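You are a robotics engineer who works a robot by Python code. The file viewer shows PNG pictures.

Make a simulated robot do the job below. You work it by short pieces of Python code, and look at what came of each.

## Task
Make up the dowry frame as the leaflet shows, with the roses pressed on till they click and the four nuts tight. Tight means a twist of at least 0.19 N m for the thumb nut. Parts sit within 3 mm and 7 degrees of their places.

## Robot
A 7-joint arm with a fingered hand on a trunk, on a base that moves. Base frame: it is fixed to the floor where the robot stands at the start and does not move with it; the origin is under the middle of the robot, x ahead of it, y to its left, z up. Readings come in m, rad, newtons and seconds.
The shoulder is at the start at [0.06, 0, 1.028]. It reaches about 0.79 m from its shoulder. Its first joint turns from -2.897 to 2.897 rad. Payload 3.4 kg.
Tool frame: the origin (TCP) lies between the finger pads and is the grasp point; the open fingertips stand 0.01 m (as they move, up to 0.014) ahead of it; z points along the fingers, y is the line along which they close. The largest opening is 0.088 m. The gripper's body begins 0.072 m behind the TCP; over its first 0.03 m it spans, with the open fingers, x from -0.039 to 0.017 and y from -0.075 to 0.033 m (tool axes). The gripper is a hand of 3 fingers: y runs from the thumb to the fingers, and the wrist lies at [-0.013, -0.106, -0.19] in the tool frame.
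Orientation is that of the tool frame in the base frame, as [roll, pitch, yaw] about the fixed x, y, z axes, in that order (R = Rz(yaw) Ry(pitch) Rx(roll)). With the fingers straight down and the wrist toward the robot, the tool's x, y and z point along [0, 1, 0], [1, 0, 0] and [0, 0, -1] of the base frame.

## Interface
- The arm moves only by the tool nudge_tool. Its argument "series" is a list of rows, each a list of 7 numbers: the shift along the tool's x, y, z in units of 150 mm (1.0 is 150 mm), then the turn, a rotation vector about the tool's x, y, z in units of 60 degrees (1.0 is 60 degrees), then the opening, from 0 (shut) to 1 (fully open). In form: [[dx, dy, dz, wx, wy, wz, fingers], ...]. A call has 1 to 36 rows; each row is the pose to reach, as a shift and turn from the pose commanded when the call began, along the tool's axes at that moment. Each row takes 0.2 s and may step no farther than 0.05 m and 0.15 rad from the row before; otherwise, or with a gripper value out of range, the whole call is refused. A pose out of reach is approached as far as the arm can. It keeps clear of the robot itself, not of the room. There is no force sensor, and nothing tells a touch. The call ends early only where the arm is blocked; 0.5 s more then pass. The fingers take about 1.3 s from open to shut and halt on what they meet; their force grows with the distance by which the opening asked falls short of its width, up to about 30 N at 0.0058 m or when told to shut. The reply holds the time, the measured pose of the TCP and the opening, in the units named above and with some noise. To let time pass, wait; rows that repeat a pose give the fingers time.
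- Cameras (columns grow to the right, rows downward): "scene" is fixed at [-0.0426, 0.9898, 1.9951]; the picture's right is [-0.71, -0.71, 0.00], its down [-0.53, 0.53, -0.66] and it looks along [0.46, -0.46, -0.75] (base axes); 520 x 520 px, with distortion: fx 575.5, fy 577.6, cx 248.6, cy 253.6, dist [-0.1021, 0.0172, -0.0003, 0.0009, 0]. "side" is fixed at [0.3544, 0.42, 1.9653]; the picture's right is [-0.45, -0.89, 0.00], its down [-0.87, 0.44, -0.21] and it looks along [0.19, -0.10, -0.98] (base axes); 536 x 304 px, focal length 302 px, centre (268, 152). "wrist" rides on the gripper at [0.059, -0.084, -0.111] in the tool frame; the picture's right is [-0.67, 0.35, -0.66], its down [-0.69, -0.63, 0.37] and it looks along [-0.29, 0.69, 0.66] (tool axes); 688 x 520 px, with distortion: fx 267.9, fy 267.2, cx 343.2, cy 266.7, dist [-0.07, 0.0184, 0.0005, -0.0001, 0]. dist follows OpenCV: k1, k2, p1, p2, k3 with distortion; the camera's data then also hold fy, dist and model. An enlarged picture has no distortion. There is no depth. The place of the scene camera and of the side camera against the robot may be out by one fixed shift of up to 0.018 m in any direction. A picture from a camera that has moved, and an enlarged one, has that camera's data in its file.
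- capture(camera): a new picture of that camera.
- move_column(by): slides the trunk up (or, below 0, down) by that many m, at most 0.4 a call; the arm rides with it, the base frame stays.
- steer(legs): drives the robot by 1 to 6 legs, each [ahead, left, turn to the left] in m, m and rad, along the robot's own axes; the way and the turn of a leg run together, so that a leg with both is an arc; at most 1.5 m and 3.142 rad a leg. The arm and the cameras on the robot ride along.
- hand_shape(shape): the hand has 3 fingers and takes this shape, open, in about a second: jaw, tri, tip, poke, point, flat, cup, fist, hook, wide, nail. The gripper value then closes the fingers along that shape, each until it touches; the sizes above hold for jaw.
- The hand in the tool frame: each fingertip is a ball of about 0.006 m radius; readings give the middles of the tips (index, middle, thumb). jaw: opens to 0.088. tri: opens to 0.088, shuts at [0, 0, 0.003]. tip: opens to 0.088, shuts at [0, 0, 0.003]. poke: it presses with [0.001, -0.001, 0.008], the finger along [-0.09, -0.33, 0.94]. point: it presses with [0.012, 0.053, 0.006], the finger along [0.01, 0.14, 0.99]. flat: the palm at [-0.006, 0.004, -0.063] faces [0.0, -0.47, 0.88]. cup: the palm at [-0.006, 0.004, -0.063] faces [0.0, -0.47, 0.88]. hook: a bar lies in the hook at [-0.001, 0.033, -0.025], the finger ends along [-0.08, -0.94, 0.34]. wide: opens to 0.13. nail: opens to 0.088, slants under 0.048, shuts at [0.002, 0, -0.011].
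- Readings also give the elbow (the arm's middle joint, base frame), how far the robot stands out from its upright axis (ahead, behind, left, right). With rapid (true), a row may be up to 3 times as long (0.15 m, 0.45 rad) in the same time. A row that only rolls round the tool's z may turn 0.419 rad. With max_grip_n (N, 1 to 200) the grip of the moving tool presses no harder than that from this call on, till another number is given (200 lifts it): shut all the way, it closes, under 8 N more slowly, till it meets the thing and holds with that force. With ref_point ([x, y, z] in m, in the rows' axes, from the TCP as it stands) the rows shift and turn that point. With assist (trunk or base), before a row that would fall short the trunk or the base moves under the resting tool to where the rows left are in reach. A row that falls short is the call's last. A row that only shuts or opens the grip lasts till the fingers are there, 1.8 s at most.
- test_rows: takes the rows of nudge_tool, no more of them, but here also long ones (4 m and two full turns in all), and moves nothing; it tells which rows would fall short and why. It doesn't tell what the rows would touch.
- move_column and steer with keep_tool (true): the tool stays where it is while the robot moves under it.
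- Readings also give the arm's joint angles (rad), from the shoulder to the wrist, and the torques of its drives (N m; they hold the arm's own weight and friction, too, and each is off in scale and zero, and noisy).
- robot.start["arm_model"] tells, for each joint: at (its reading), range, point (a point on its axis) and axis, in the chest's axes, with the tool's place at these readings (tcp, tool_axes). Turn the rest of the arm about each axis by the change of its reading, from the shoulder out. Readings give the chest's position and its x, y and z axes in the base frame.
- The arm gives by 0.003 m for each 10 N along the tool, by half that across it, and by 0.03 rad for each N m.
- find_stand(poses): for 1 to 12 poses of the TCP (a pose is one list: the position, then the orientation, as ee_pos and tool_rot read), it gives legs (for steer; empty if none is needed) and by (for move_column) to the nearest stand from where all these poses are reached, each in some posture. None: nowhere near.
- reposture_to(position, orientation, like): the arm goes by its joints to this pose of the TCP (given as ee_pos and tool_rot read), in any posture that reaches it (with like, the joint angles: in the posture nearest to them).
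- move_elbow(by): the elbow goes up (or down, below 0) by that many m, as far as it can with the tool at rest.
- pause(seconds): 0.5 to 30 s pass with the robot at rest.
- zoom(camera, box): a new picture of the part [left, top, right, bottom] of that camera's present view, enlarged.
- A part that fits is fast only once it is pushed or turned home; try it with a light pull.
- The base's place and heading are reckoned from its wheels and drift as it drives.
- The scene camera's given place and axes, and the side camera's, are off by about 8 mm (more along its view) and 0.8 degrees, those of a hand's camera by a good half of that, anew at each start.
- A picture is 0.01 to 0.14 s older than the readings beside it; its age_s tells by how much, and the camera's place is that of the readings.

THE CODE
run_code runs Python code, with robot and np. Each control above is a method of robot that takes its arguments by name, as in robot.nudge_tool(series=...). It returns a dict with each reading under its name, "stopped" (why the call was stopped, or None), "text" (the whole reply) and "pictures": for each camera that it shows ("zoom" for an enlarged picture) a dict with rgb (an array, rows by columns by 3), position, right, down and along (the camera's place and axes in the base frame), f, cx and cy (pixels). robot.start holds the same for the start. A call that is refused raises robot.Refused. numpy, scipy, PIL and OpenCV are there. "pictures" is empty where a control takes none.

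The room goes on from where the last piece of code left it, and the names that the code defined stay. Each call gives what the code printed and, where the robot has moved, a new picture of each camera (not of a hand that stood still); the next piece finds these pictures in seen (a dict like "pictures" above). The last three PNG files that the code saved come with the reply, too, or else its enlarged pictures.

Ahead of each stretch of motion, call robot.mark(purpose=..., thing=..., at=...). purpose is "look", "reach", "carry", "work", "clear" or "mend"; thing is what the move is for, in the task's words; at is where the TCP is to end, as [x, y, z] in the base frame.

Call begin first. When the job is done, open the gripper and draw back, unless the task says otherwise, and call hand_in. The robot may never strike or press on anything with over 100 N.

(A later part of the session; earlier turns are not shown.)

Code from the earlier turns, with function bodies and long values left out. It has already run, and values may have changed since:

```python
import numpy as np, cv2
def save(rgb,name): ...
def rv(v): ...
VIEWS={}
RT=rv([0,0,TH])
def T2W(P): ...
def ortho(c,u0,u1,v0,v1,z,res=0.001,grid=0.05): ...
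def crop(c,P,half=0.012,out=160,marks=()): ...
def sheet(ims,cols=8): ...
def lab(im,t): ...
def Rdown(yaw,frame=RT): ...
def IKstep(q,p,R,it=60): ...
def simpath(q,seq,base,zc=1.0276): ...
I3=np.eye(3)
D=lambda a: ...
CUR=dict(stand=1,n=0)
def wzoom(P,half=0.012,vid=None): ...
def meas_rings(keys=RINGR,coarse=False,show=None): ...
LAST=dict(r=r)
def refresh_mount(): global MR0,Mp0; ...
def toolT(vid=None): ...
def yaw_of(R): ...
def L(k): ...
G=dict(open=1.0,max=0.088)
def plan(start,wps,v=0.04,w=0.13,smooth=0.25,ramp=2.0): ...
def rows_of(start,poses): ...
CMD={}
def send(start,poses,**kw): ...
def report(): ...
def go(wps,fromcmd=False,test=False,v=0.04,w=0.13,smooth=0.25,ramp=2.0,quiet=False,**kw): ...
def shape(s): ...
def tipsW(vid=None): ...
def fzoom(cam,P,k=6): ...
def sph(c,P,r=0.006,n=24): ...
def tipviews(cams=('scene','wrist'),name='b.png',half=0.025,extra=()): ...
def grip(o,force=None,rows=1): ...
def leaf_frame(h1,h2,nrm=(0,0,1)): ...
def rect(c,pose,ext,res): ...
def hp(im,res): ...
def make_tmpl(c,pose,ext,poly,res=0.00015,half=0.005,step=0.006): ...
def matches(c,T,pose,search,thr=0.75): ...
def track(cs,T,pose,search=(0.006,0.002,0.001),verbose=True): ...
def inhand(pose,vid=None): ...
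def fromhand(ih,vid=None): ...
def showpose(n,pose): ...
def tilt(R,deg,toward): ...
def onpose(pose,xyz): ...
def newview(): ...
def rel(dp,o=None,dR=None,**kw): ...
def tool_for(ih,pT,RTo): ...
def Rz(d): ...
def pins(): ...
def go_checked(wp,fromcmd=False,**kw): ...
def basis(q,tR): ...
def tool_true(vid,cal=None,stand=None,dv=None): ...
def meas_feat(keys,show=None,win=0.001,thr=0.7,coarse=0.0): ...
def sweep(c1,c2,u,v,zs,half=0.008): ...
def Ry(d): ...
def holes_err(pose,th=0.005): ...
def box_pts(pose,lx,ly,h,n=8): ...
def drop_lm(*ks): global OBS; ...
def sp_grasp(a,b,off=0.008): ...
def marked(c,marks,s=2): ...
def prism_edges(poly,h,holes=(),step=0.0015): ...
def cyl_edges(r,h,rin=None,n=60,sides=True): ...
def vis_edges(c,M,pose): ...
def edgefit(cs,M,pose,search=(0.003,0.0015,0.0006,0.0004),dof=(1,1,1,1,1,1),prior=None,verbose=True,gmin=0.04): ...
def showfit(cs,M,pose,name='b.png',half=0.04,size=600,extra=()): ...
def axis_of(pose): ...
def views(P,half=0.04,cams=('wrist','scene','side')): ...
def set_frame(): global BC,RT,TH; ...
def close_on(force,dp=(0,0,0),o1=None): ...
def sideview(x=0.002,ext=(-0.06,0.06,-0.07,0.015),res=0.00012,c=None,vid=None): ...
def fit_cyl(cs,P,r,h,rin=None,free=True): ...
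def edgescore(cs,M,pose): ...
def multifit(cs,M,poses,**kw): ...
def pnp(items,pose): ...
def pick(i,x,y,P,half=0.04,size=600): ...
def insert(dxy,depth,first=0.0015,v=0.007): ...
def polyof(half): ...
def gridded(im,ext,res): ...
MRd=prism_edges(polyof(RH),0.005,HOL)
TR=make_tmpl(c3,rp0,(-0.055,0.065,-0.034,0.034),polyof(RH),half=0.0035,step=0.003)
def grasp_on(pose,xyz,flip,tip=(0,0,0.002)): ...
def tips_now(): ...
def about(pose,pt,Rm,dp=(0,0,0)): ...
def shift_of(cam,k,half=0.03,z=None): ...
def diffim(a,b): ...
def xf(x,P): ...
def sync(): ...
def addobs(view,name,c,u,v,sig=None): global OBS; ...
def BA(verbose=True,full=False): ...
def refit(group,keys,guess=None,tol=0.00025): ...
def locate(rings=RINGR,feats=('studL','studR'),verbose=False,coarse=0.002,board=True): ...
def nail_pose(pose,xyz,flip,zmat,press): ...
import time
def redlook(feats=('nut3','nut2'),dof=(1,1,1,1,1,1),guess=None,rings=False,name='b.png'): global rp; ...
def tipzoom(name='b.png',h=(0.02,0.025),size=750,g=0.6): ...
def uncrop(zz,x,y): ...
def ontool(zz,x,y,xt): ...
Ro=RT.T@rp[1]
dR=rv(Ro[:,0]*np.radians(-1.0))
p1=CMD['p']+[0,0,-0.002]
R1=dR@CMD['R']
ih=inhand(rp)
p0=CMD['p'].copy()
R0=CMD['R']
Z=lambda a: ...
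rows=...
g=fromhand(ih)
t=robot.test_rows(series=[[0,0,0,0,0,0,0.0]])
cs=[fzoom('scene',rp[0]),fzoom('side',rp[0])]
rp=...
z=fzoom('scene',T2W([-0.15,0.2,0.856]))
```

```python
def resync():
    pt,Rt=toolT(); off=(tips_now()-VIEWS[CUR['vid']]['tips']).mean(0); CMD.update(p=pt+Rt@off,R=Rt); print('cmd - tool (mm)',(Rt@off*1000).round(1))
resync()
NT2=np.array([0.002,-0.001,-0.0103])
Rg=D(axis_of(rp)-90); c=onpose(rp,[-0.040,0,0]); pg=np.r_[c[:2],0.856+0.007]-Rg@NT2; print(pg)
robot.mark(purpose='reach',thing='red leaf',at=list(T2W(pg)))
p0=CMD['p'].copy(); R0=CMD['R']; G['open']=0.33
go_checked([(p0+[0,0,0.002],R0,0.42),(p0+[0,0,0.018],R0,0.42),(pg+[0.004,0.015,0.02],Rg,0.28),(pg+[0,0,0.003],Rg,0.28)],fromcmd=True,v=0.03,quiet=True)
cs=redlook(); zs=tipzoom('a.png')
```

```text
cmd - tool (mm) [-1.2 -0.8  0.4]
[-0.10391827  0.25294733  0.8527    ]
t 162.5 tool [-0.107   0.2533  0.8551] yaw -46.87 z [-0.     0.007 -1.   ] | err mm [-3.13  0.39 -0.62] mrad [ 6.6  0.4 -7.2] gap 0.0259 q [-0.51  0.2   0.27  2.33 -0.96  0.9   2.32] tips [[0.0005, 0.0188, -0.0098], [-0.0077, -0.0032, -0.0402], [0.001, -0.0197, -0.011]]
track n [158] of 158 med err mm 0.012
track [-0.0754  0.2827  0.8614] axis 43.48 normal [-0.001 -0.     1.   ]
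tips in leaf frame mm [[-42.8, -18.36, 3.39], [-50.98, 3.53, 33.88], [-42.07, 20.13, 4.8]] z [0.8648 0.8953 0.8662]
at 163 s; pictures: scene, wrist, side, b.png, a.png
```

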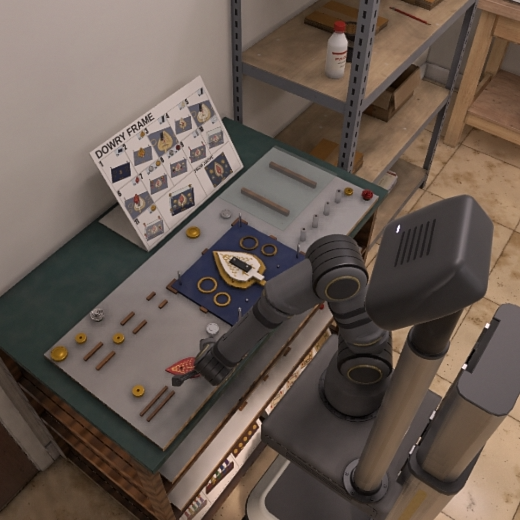

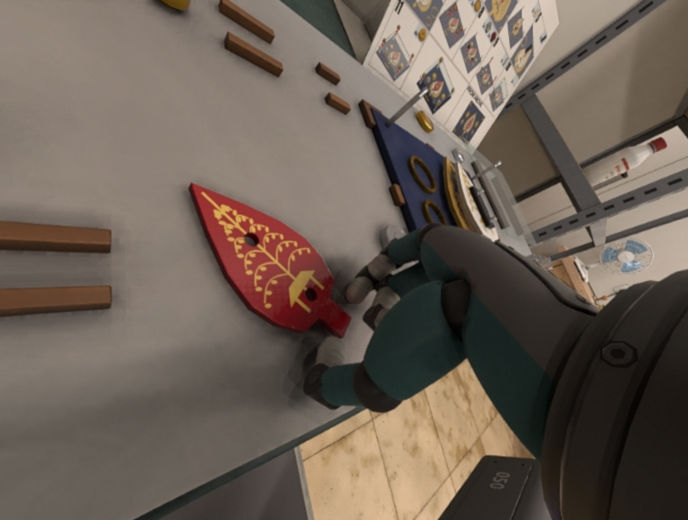

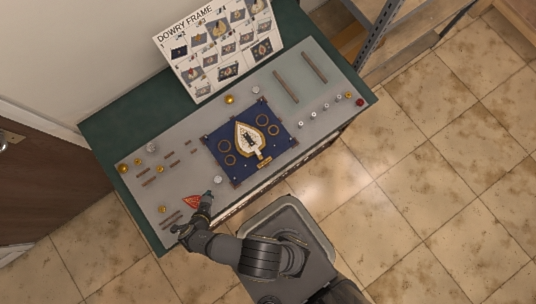

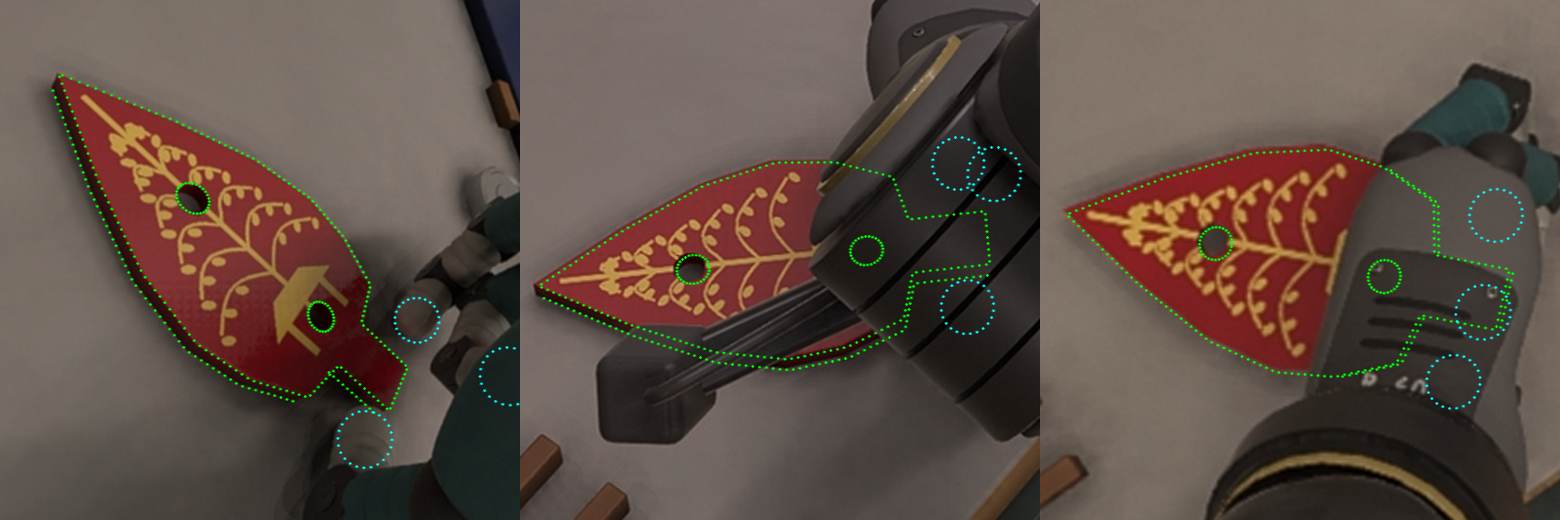

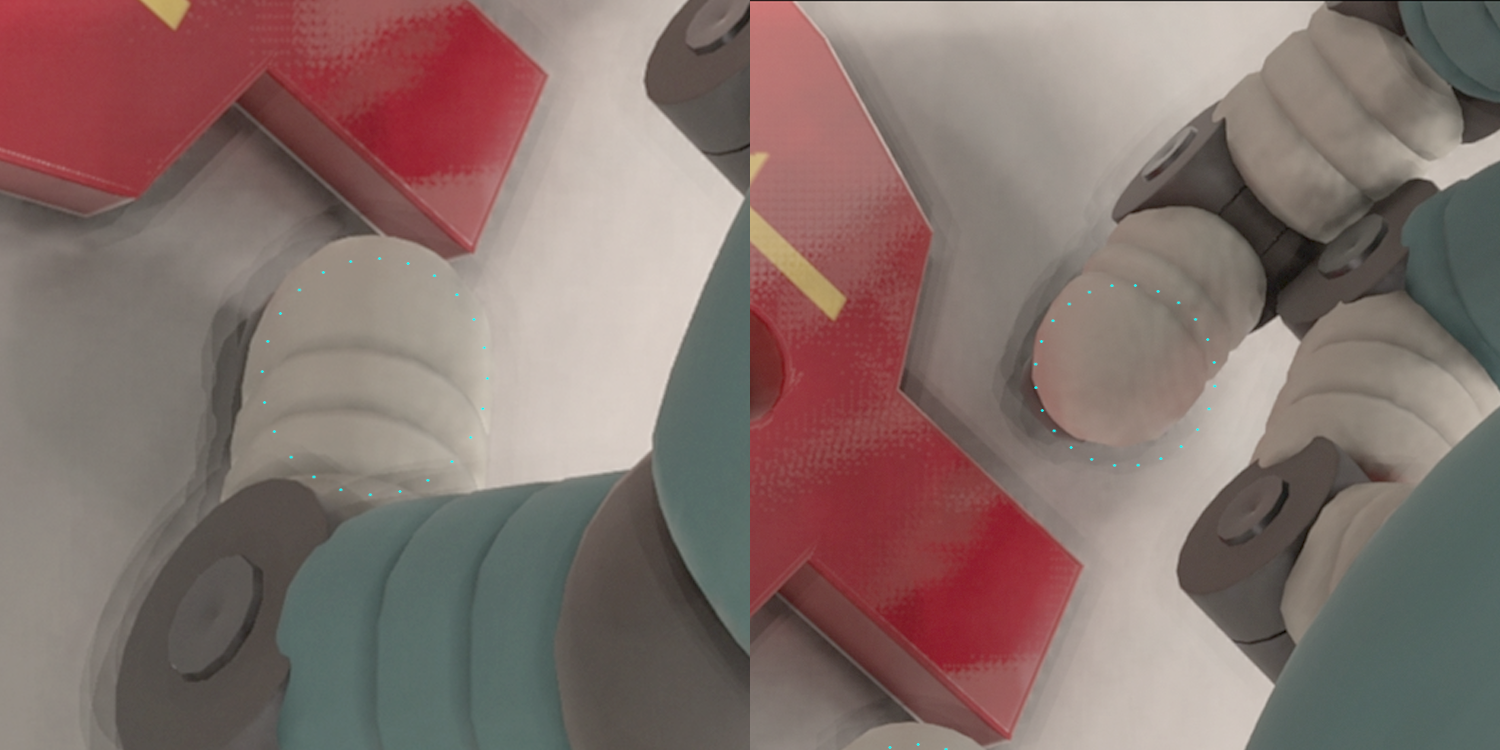

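```python
close_on(3,(0,0,-0.0018)); cs=redlook()
ih=inhand(rp); pt,Rt=toolT(); dcmd=CMD['p']-pt
pin0=np.r_[onpose(rp,[-0.040,0,0])[:2],0]; a0=axis_of(rp); print(pin0,a0)
robot.mark(purpose='work',thing='red leaf',at=list(T2W([-0.161,0.268,0.853])))
p0=CMD['p'].copy(); R0=CMD['R']; pv=pin0+[dcmd[0],dcmd[1],p0[2]]
def dragpose(du,dv,da): return (pv+[du,dv,0]+Z(da)@(p0-pv),Z(da)@R0,None)
go_checked([dragpose(-0.022,0.002,-20),dragpose(-0.1585-pin0[0],0.012,-a0-1)],fromcmd=True,v=0.012,w=0.11,quiet=True)
cs=redlook(guess=fromhand(ih))
```

```text
t 164.1 tool [-0.1069  0.2541  0.8538] yaw -46.91 z [-0.002  0.007 -1.   ] | err mm [-3.01  1.11 -0.14] mrad [ 6.5  2.4 -8. ] gap 0.0092 q [-0.51  0.2   0.27  2.33 -0.96  0.9   2.32] tips [[0.0031, 0.0084, -0.0098], [-0.0069, -0.0031, -0.043], [0.0017, -0.0136, -0.0124]]
track n [158] of 158 med err mm 0.011
track [-0.0768  0.2847  0.8609] axis 42.54 normal [ 0.001 -0.001  1.   ]
tips in leaf frame mm [[-39.76, -10.64, 2.61], [-49.98, 0.59, 35.84], [-41.38, 11.33, 5.32]] z [0.8635 0.8968 0.8663]
[-0.10627673  0.25765949  0.        ] 42.542576817872835
t 166.4 tool [-0.1581  0.2668  0.854 ] yaw -90.17 z [ 0.005  0.004 -1.   ] | err mm [0.33 0.37 0.13] mrad [ 4.2 -4.5 -3.1] gap 0.0089 q [-0.59  0.34  0.28  2.13 -0.52  1.26  2.76] tips [[0.0031, 0.0084, -0.0098], [-0.0074, -0.0027, -0.0436], [0.0017, -0.0136, -0.0124]]
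track n [153] of 158 med err mm 0.011
track [-0.1151  0.2699  0.861 ] axis 1.26 normal [-0.007 -0.003  1.   ]
tips in leaf frame mm [[-40.22, -10.72, 3.14], [-50.37, 0.61, 36.97], [-41.07, 11.31, 5.77]] z [0.8638 0.8976 0.8665]
at 166 s; pictures: scene, wrist, side, b.png
```

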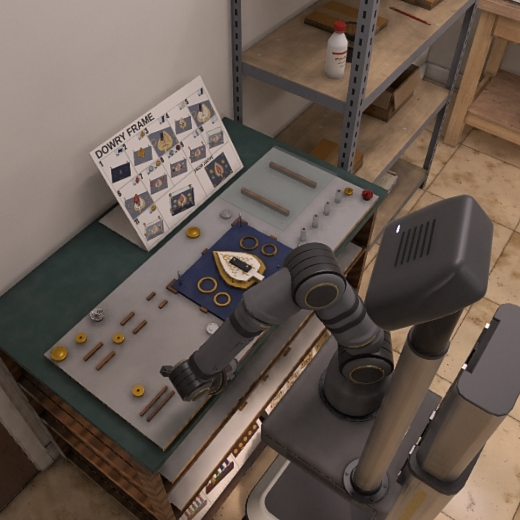

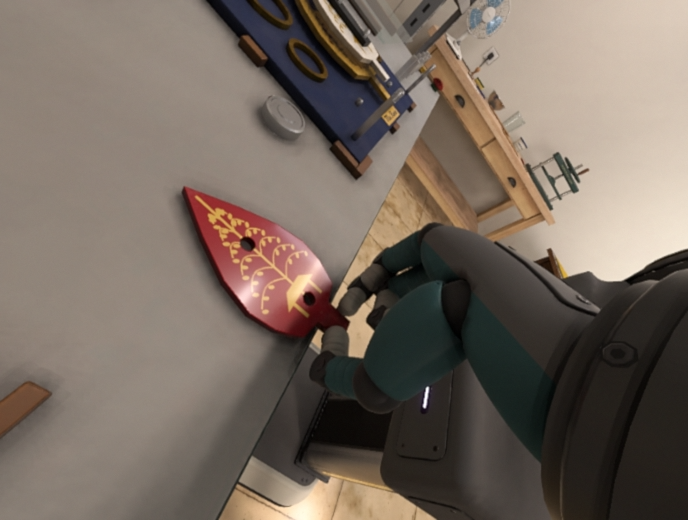

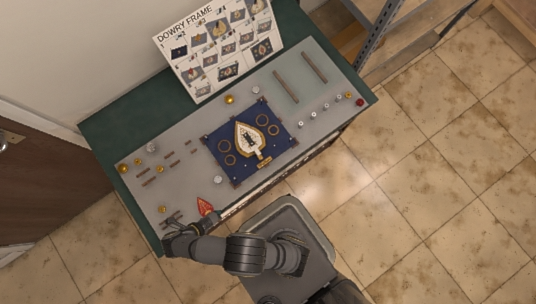

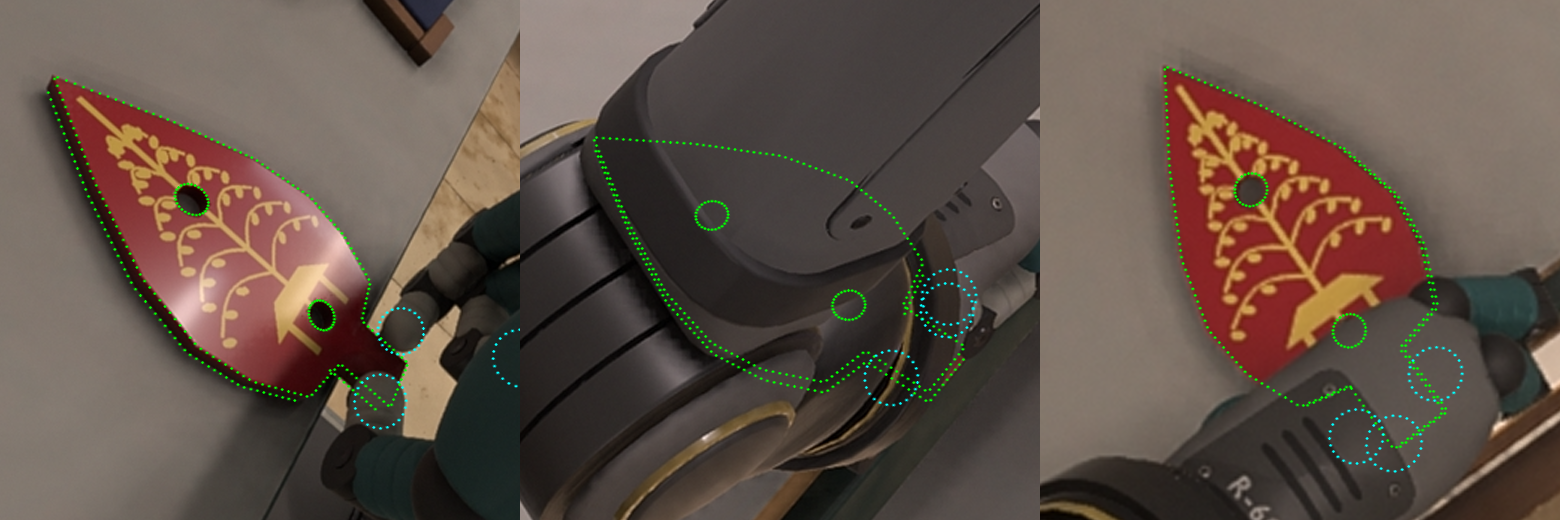

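```python
p0=CMD['p'].copy(); R0=CMD['R']; p1=p0+[-0.0048,0,0]
R1=rv([np.radians(-2.6),0,0])@R0; tipc=p1+R0@NT2; p2=tipc+[0,0,-0.0059]-R1@NT2
print((R1@[0,-0.012,0]).round(4),'thumb offset after the roll')
robot.mark(purpose='reach',thing='red leaf',at=list(T2W(p2)))
send((p0,R0,0),[((p0+p1)/2,R0,0),(p1,R0,0),(p1,R0,0),(p1,R0,0.24),((p1+p2)/2,R1,0.24),(p2,R1,0.24)]); newview()
meas_rings(); cs=redlook(feats=('postNL_top','postFL_top','studL'),rings=True,guess=(rp[0]+RT@[-0.0045,0,0],rp[1])); zs=tipzoom('a.png')
```

```text
[-0.      0.012  -0.0005] thumb offset after the roll
t 168.9 tool [-0.1633  0.265   0.8484] yaw -90.11 z [ 0.004 -0.039 -0.999] | err mm [-0.06 -0.89  0.31] mrad [ 6.  -4.  -1.7] gap 0.021 q [-0.61  0.38  0.28  2.12 -0.53  1.29  2.8 ] tips [[0.0026, 0.0161, -0.0103], [-0.0071, -0.0031, -0.0401], [0.0019, -0.0165, -0.0113]]
track n [153] of 158 med err mm 0.009
track [-0.12    0.2688  0.8609] axis 1.26 normal [-0.001 -0.002  1.   ]
tips in leaf frame mm [[-41.2, -18.54, -1.51], [-50.51, 2.11, 27.43], [-41.13, 14.08, -1.87]] z [0.8593 0.8883 0.859 ]
at 169 s; pictures: scene, wrist, side, b.png, a.png
```

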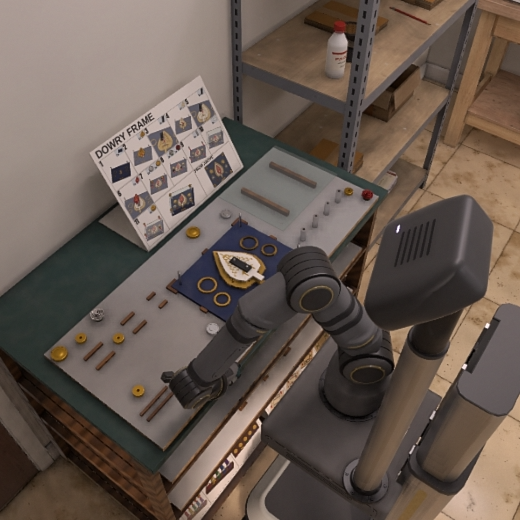

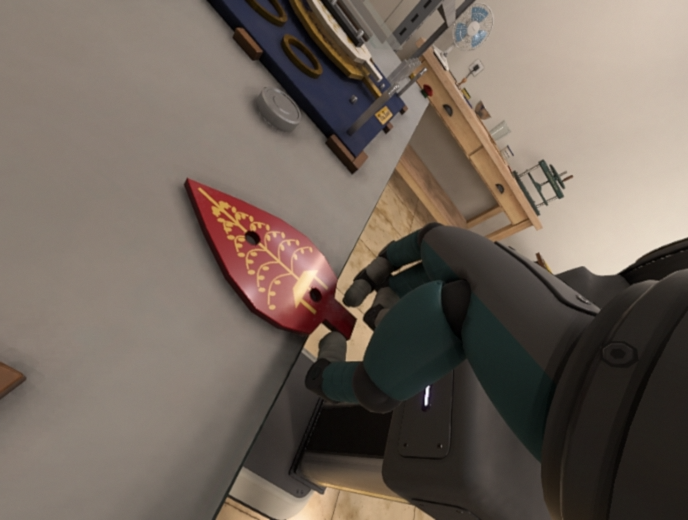

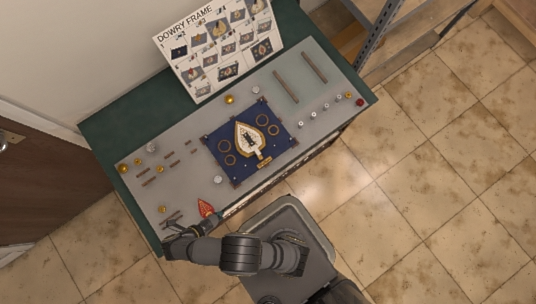

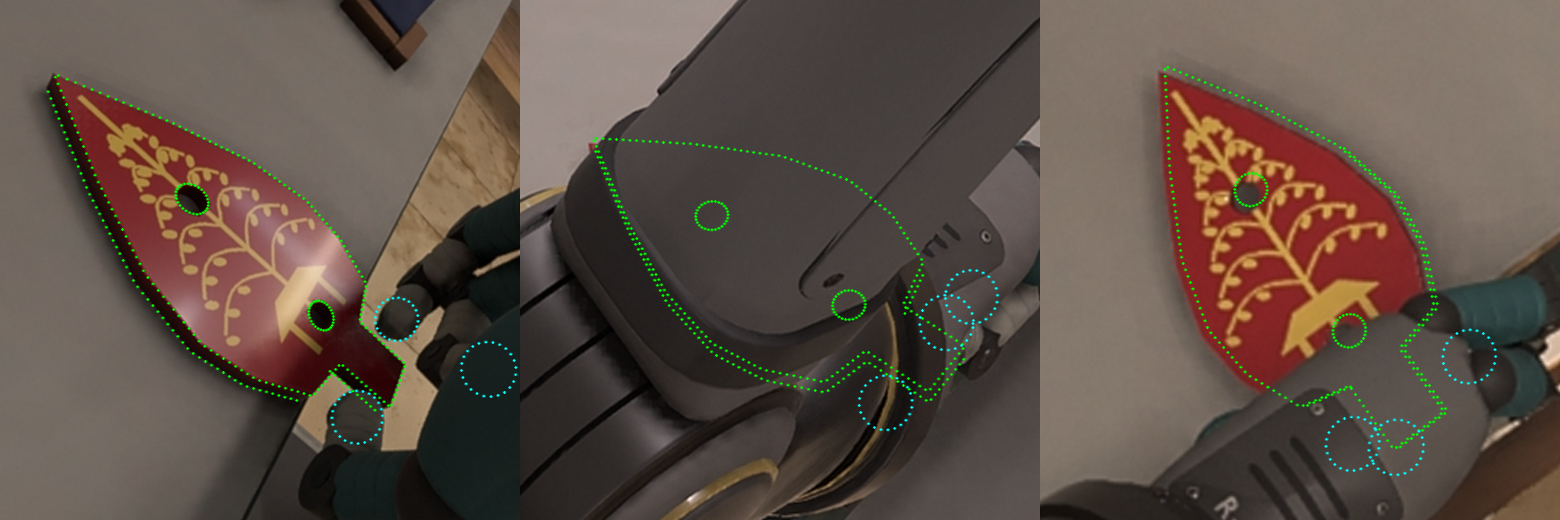

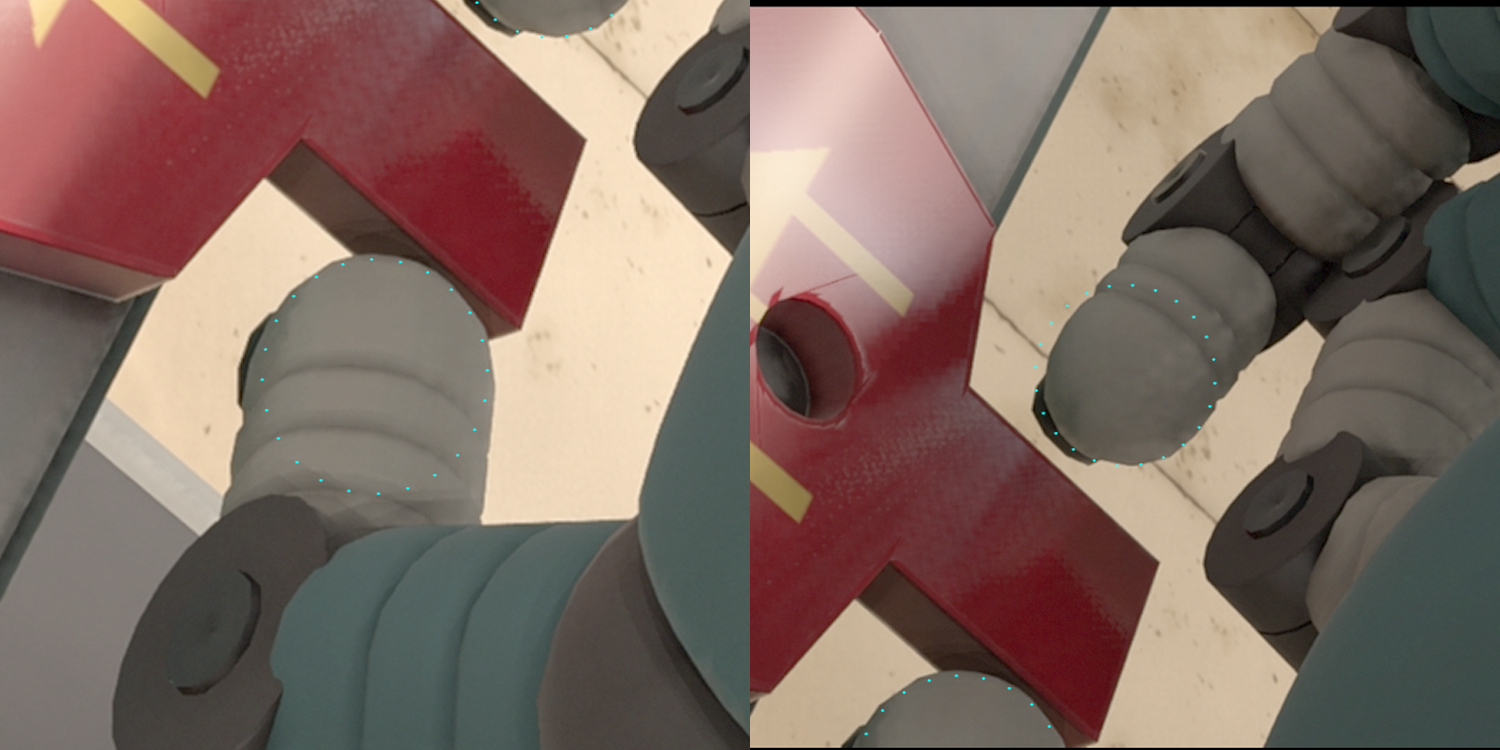

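```python
close_on(6,(0,0.001,-0.001),0.24); cs=redlook(feats=('postNL_top','studL'),rings=True); zs=tipzoom('c.png'); ih=inhand(rp); t0=LAST['r']['t']
```

```text
t 170.5 tool [-0.1638  0.2678  0.8475] yaw -90.16 z [ 0.004 -0.04  -0.999] | err mm [-0.52  0.89  0.44] mrad [ 5.3 -4.  -2.7] gap 0.0104 q [-0.62  0.39  0.28  2.12 -0.53  1.28  2.8 ] tips [[0.0033, 0.0089, -0.0111], [-0.0075, -0.0031, -0.0463], [0.0018, -0.0126, -0.0116]]
track n [151] of 158 med err mm 0.01
track [-0.1199  0.2707  0.8616] axis 1.91 normal [ 0.005 -0.011  1.   ]
tips in leaf frame mm [[-40.97, -10.05, -2.68], [-51.57, 4.12, 31.76], [-41.69, 11.49, -3.3]] z [0.859  0.8936 0.8586]
at 171 s; pictures: scene, wrist, side, b.png, c.png
```

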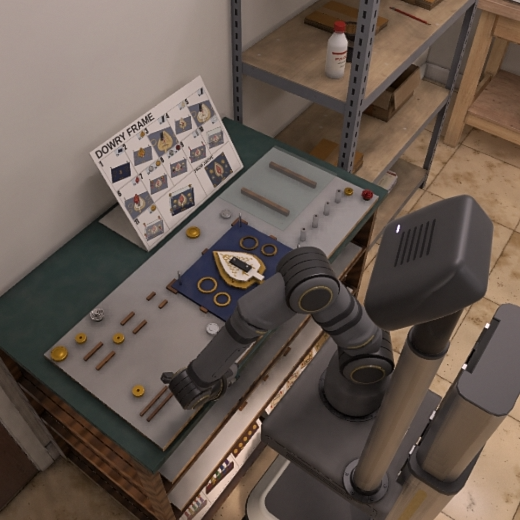

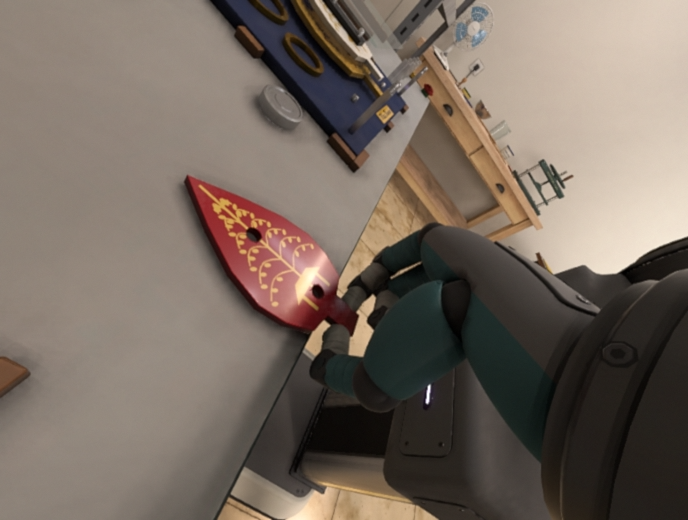

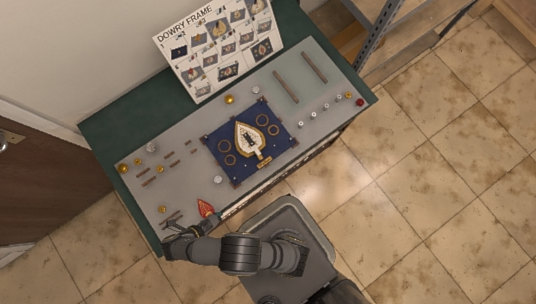

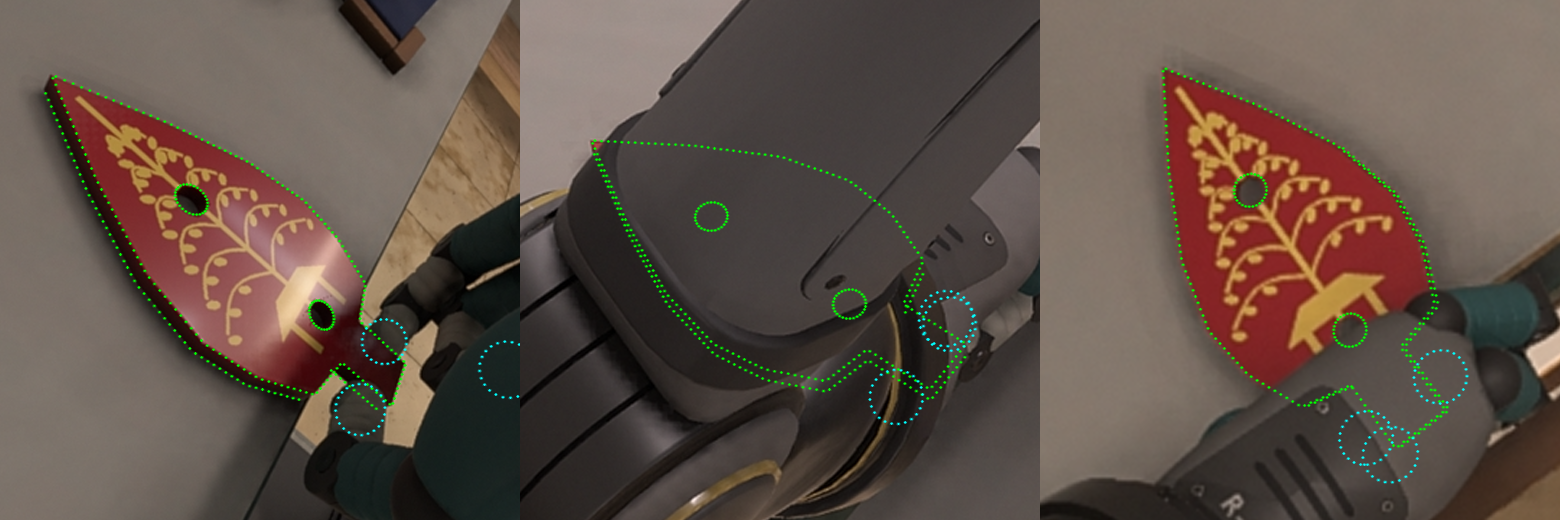

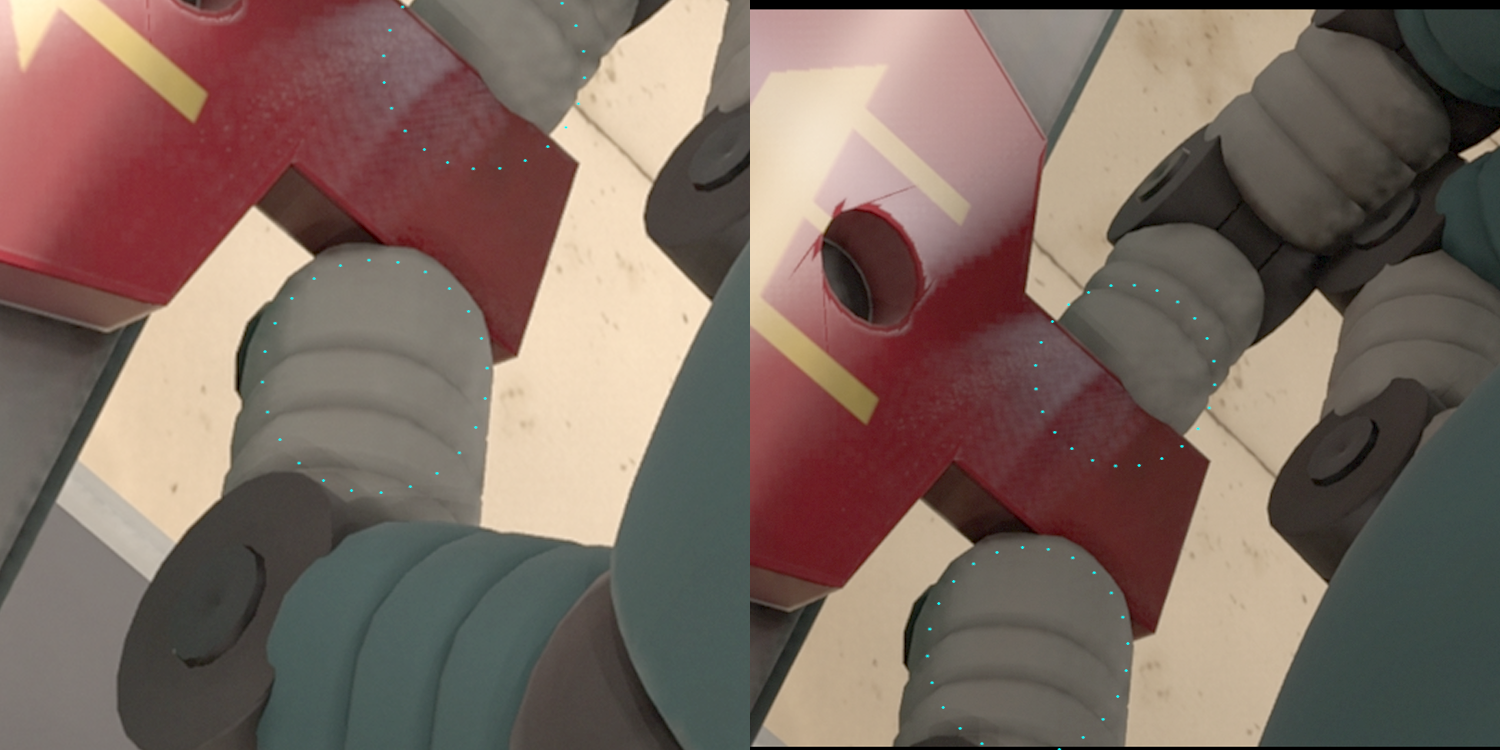

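```python
robot.mark(purpose='carry',thing='red leaf',at=list(T2W([-0.045,0,0.886])))
p0=CMD['p'].copy(); R0=CMD['R']
send((p0,R0,0),[(p0+[0,0,0.010],R0,0),(p0+[0.008,-0.002,0.022],R0,0),(p0+[0.022,-0.008,0.028],R0,0)]); newview(); report()
def swing(ih,ang,c=(-0.041,0,-0.0028)):
    p,R=fromhand(ih); c=np.array(c); Rn=R@rv([0,np.radians(ang),0]); return p+R@c-Rn@c,Rn
def findred(ih,angs=np.arange(-4,60,2.)):
    g=fromhand(ih); z=wzoom(g[0]-[0,0,0.01],0.08); sc=[edgescore([z],MRd,swing(ih,a))[0] for a in angs]; a=angs[int(np.argmax(sc))]; print('droop',a,max(sc)); return swing(ih,a)
cs=redlook(feats=('postNL_top','studL'),rings=True,guess=findred(ih))
```

```text
t 171.7 tool [-0.1424  0.2591  0.8752] yaw -90.13 z [ 0.003 -0.039 -0.999] | err mm [-1.13  0.16  0.16] mrad [ 6.1 -3.5 -2.2] gap 0.0093 q [-0.58  0.33  0.26  2.08 -0.53  1.34  2.7 ] tips [[0.0033, 0.0089, -0.0111], [-0.0072, -0.0016, -0.0493], [0.0018, -0.0126, -0.0116]]
droop 16.0 0.87
t 171.7 tool [-0.1422  0.2599  0.8751] yaw -90.11 z [ 0.003 -0.039 -0.999] | err mm [-0.99  0.95 -0.01] mrad [ 6.6 -3.6 -1.8] gap 0.0093 q [-0.58  0.33  0.26  2.08 -0.53  1.34  2.7 ] tips [[0.0033, 0.0089, -0.0111], [-0.0072, -0.0016, -0.0493], [0.0018, -0.0126, -0.0116]]
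track n [158] of 158 med err mm 0.011
track [-0.0991  0.2639  0.8784] axis 3.46 normal [0.257 0.006 0.966]
tips in leaf frame mm [[-41.24, -10.14, -2.5], [-60.49, 2.79, 31.3], [-41.31, 11.41, -3.07]] z [0.8865 0.9242 0.8862]
at 172 s; pictures: scene, wrist, side, b.png
```

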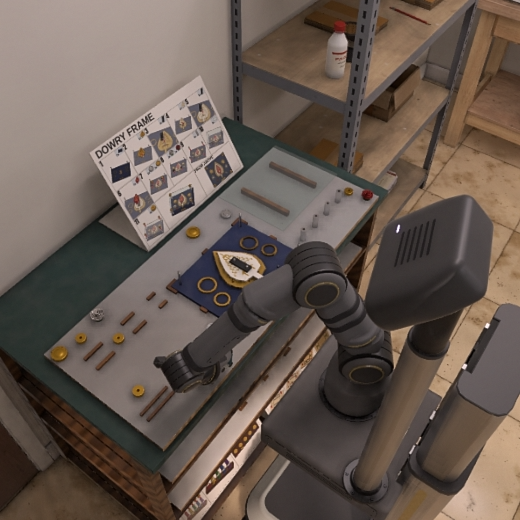

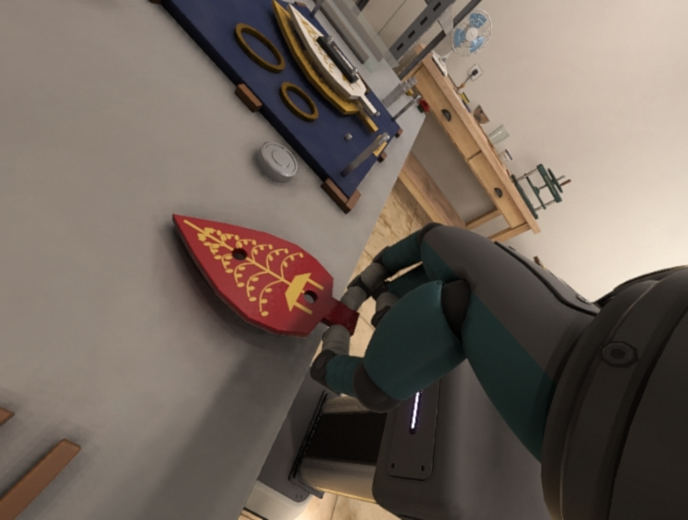

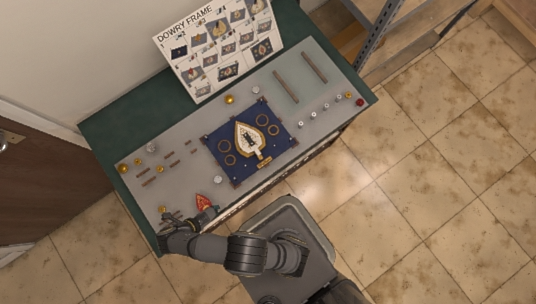

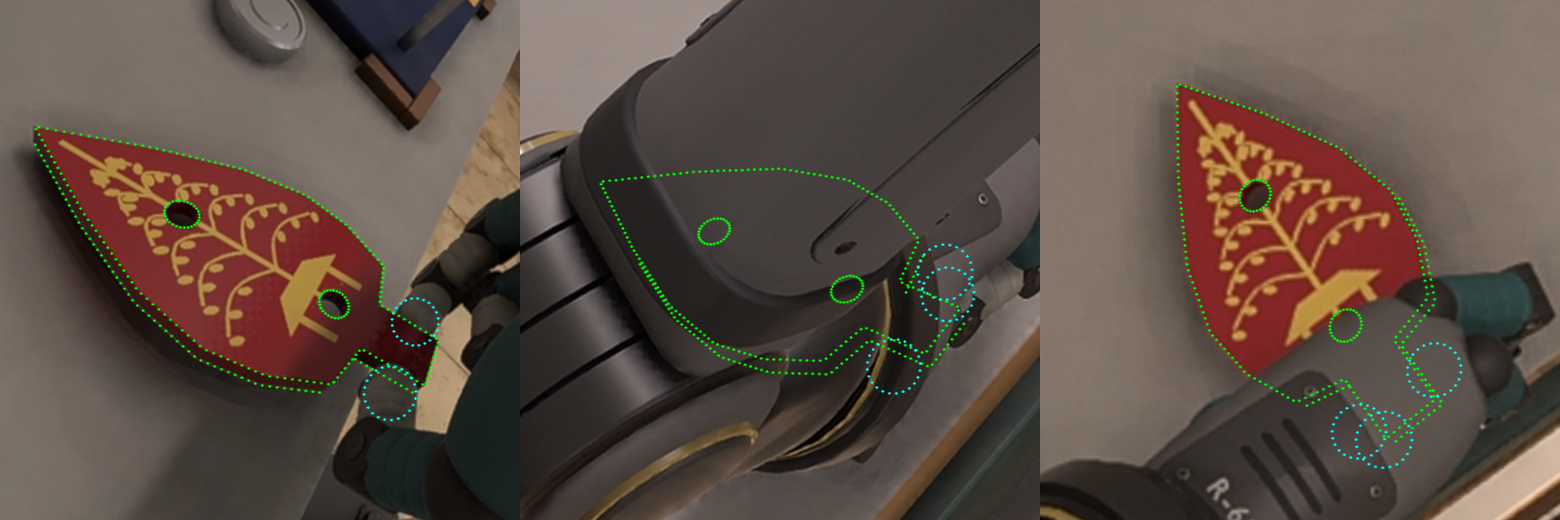

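```python
for i in range(3):
    newview(); z=wzoom(rp[0],0.07); rp=track(z,TR,rp,verbose=False); print(VIEWS[CUR['vid']].get('t'),np.degrees(np.arcsin((RT.T@rp[1])[2,0])).round(2),onpose(rp,[0.0555,0,-0.005]).round(4)); time.sleep(0.3)
c=robot.capture(camera='wrist'); print(c['text'][:300])
```

```text
None -14.9 [-0.047   0.2664  0.8594]
None -14.88 [-0.047   0.2664  0.8594]
None -14.89 [-0.047   0.2664  0.8594]
taken
at 172 s; pictures: 1339_zoom.png, 1343_zoom.png, 1347_zoom.png
```

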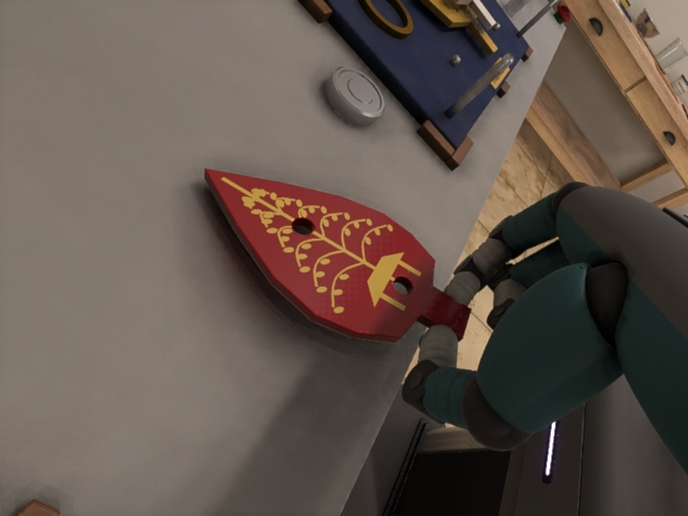

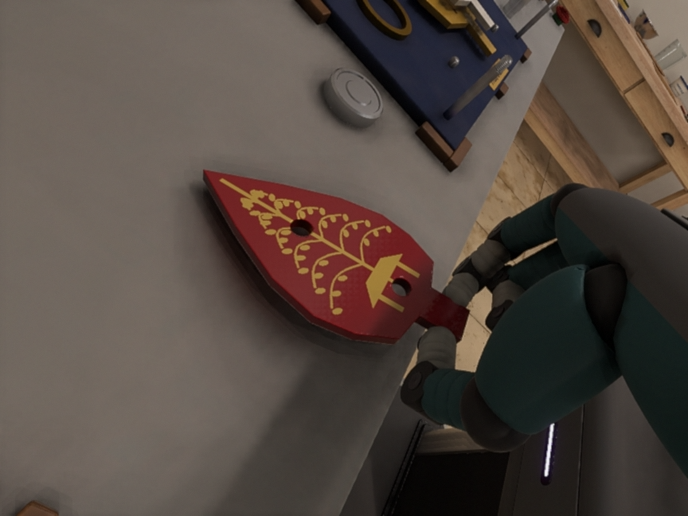

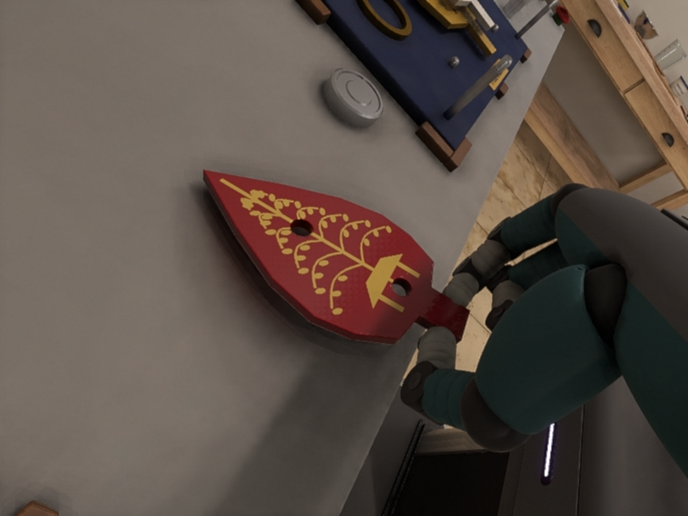

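```python
r=robot.pause(seconds=0.5); LAST.update(r=r,used=False); newview(); z=wzoom(rp[0],0.07); rp=track(z,TR,rp,verbose=False); print(r['t'],np.degrees(np.arcsin((RT.T@rp[1])[2,0])).round(2),onpose(rp,[0.0555,0,-0.005]).round(4))
print('tips in leaf frame mm',((tipsW()-rp[0])@rp[1]*1000).round(2).tolist()); zs=tipzoom('c.png')
```

```text
172.2 -14.91 [-0.0467  0.2664  0.859 ]
tips in leaf frame mm [[-41.27, -10.1, -2.5], [-60.52, 2.81, 31.31], [-41.34, 11.46, -3.05]]
at 172 s; pictures: scene, wrist, side, c.png
```

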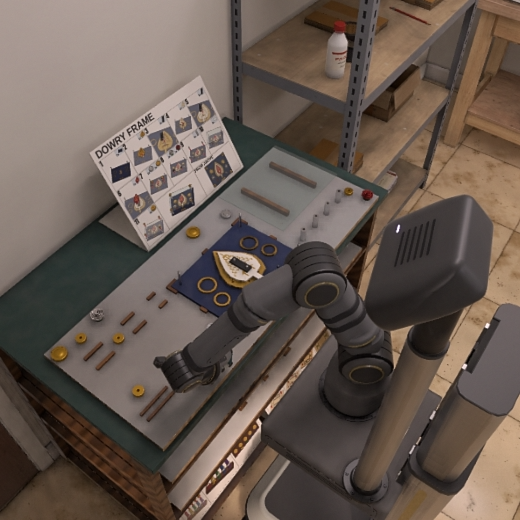

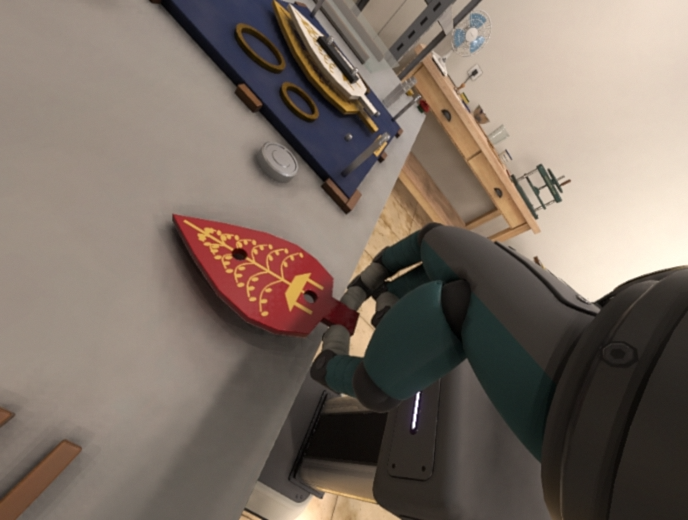

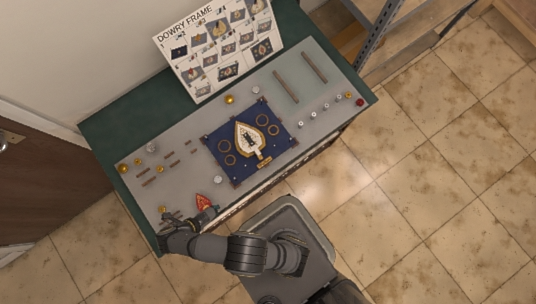

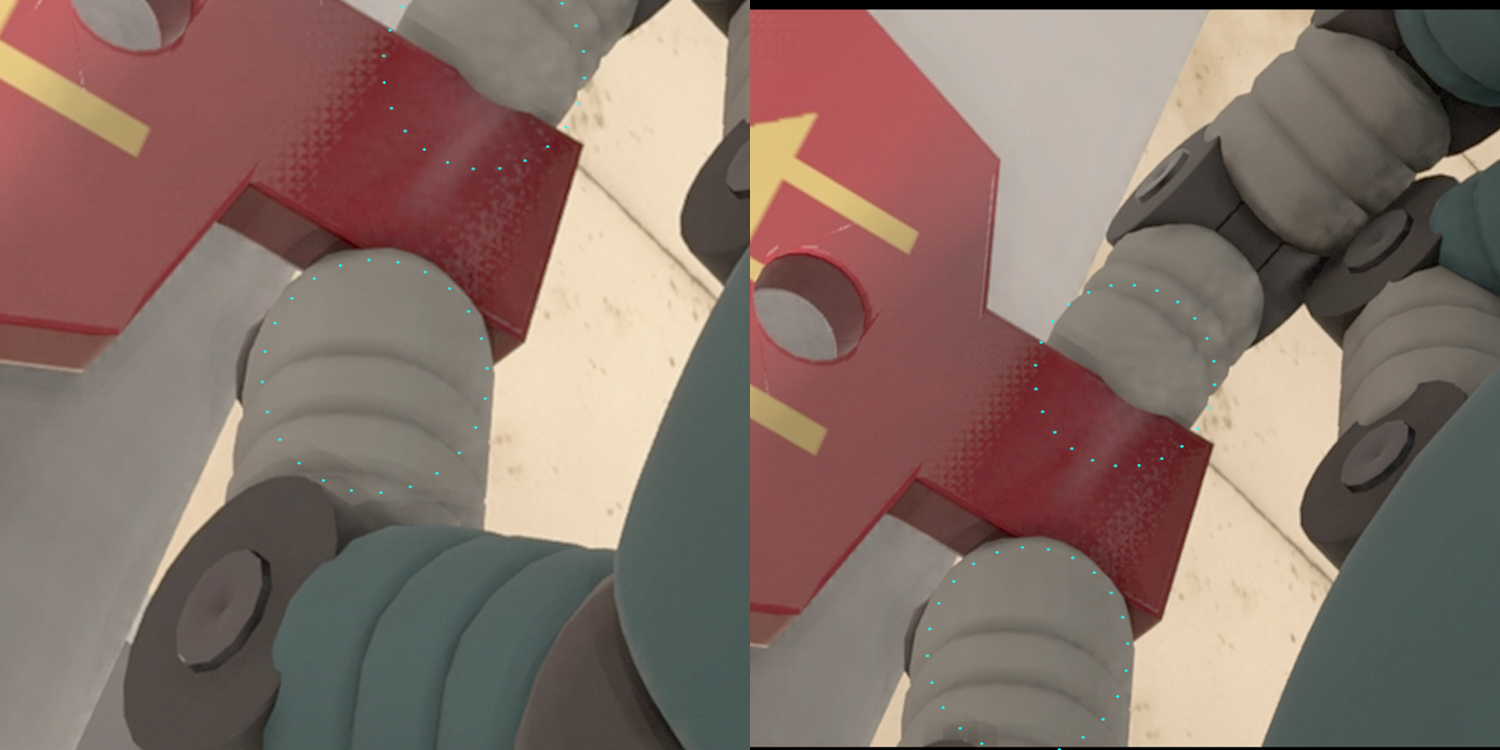

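```python
P=T2W(onpose(rp,[0.0555,0,-0.005])); ims=[]
E=rp[0]+MRd[0]@rp[1].T
for c in (wzoom(P,0.012),fzoom('scene',P),fzoom('side',P)):
    im=crop(c,P,0.015,520,[(rp[0]+vis_edges(c,MRd,rp)[0]@rp[1].T,(0,255,0)),(np.r_[P[:2],0.856],(0,255,255))]); ims.append(np.clip(255*(im/255.)**0.7,0,255).astype(np.uint8))
save(sheet(ims,3),'b.png')
```

```text
at 172 s; pictures: b.png
```

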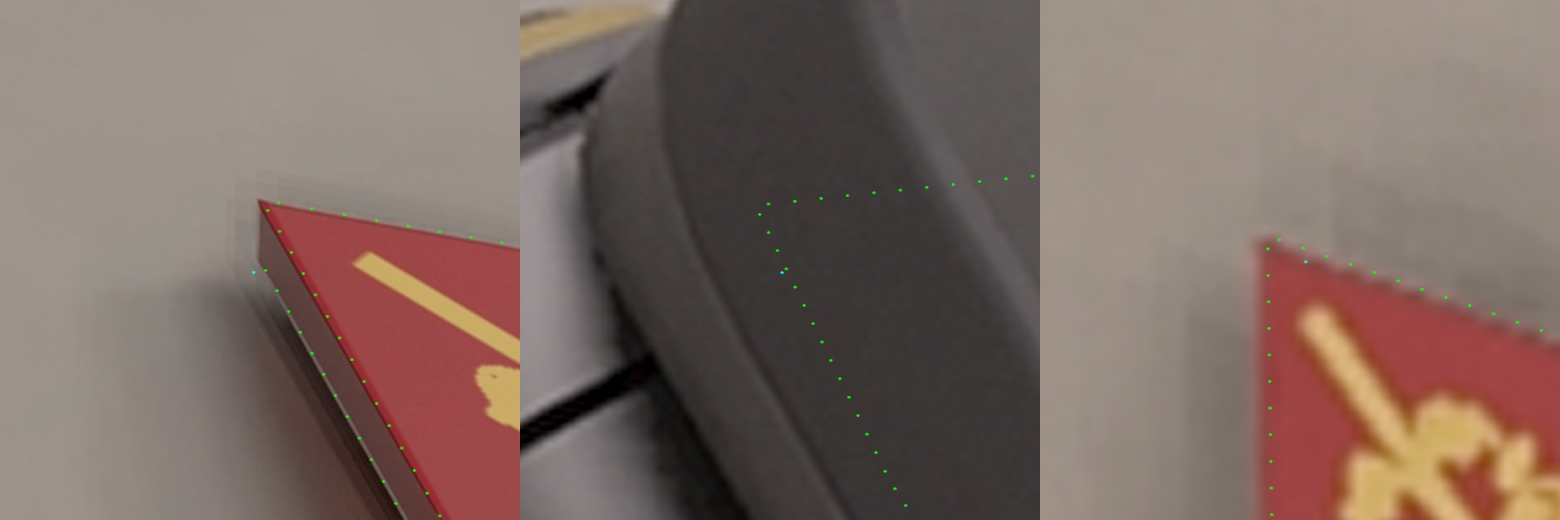

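```python
ih=inhand(rp); pt,Rt=toolT(); dcmd=CMD['p']-pt
Rl=rv([0,0,np.radians(axis_of(rp))])
def leaf_at(pinch,Rleaf,ih_=None):
    ih_=ih_ or ih; c=np.array([-0.041,0,-0.0028]); return tool_for(ih_,np.array(pinch)-Rleaf@c,Rleaf)
p1,R1=leaf_at([-0.115,0.235,0.915],Rl@rv([0,np.radians(4),0])); print(p1,R1[:,2])
p2,R2=leaf_at([-0.0432,0,0.9065],I3); print(p2,R2[:,2])
q=np.array(LAST['r']['joint angles']); print(robot.test_rows(series=rows_of((CMD['p'],CMD['R']),[(p1,R1,0),(p2+[0.01,0.1,0.04],R2,0),(p2+[0,0,0.03],R2,0),(p2-[0,0,0.01],R2,0)]))['text'])
go([(p1,R1,None)],fromcmd=True,v=0.03,w=0.08,quiet=True)
cs=redlook(feats=('postNL_top','studL'),rings=True,guess=findred(ih,np.arange(-4,70,2.)))
```

```text
[-0.11567094  0.23341013  0.90349275] [ 0.19285322 -0.03570129 -0.98057792]
[-0.04316014 -0.00154696  0.89496743] [ 0.25831411 -0.04715771 -0.96490931]
every row is in reach
fingertips at the last pose, as now bent (base frame): [[0.582, 0.351, 0.894], [0.561, 0.361, 0.928], [0.579, 0.373, 0.894]]
droop 2.0 0.91
t 173.5 tool [-0.1161  0.2347  0.9042] yaw -90.59 z [ 0.193 -0.035 -0.981] | err mm [-0.43  1.33  0.74] mrad [ 1.4  0.1 -1.9] gap 0.0093 q [-0.56  0.19  0.22  2.17 -0.65  1.29  2.79] tips [[0.0033, 0.0089, -0.0111], [-0.0072, -0.0016, -0.0493], [0.0018, -0.0126, -0.0116]]
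track n [158] of 158 med err mm 0.011
track [-0.0744  0.2387  0.9144] axis 3.35 normal [0.1   0.004 0.995]
tips in leaf frame mm [[-41.32, -10.08, -2.46], [-61.58, 2.83, 30.75], [-41.35, 11.47, -3.01]] z [0.9161 0.9511 0.9155]
at 174 s; pictures: scene, wrist, side, b.png
```

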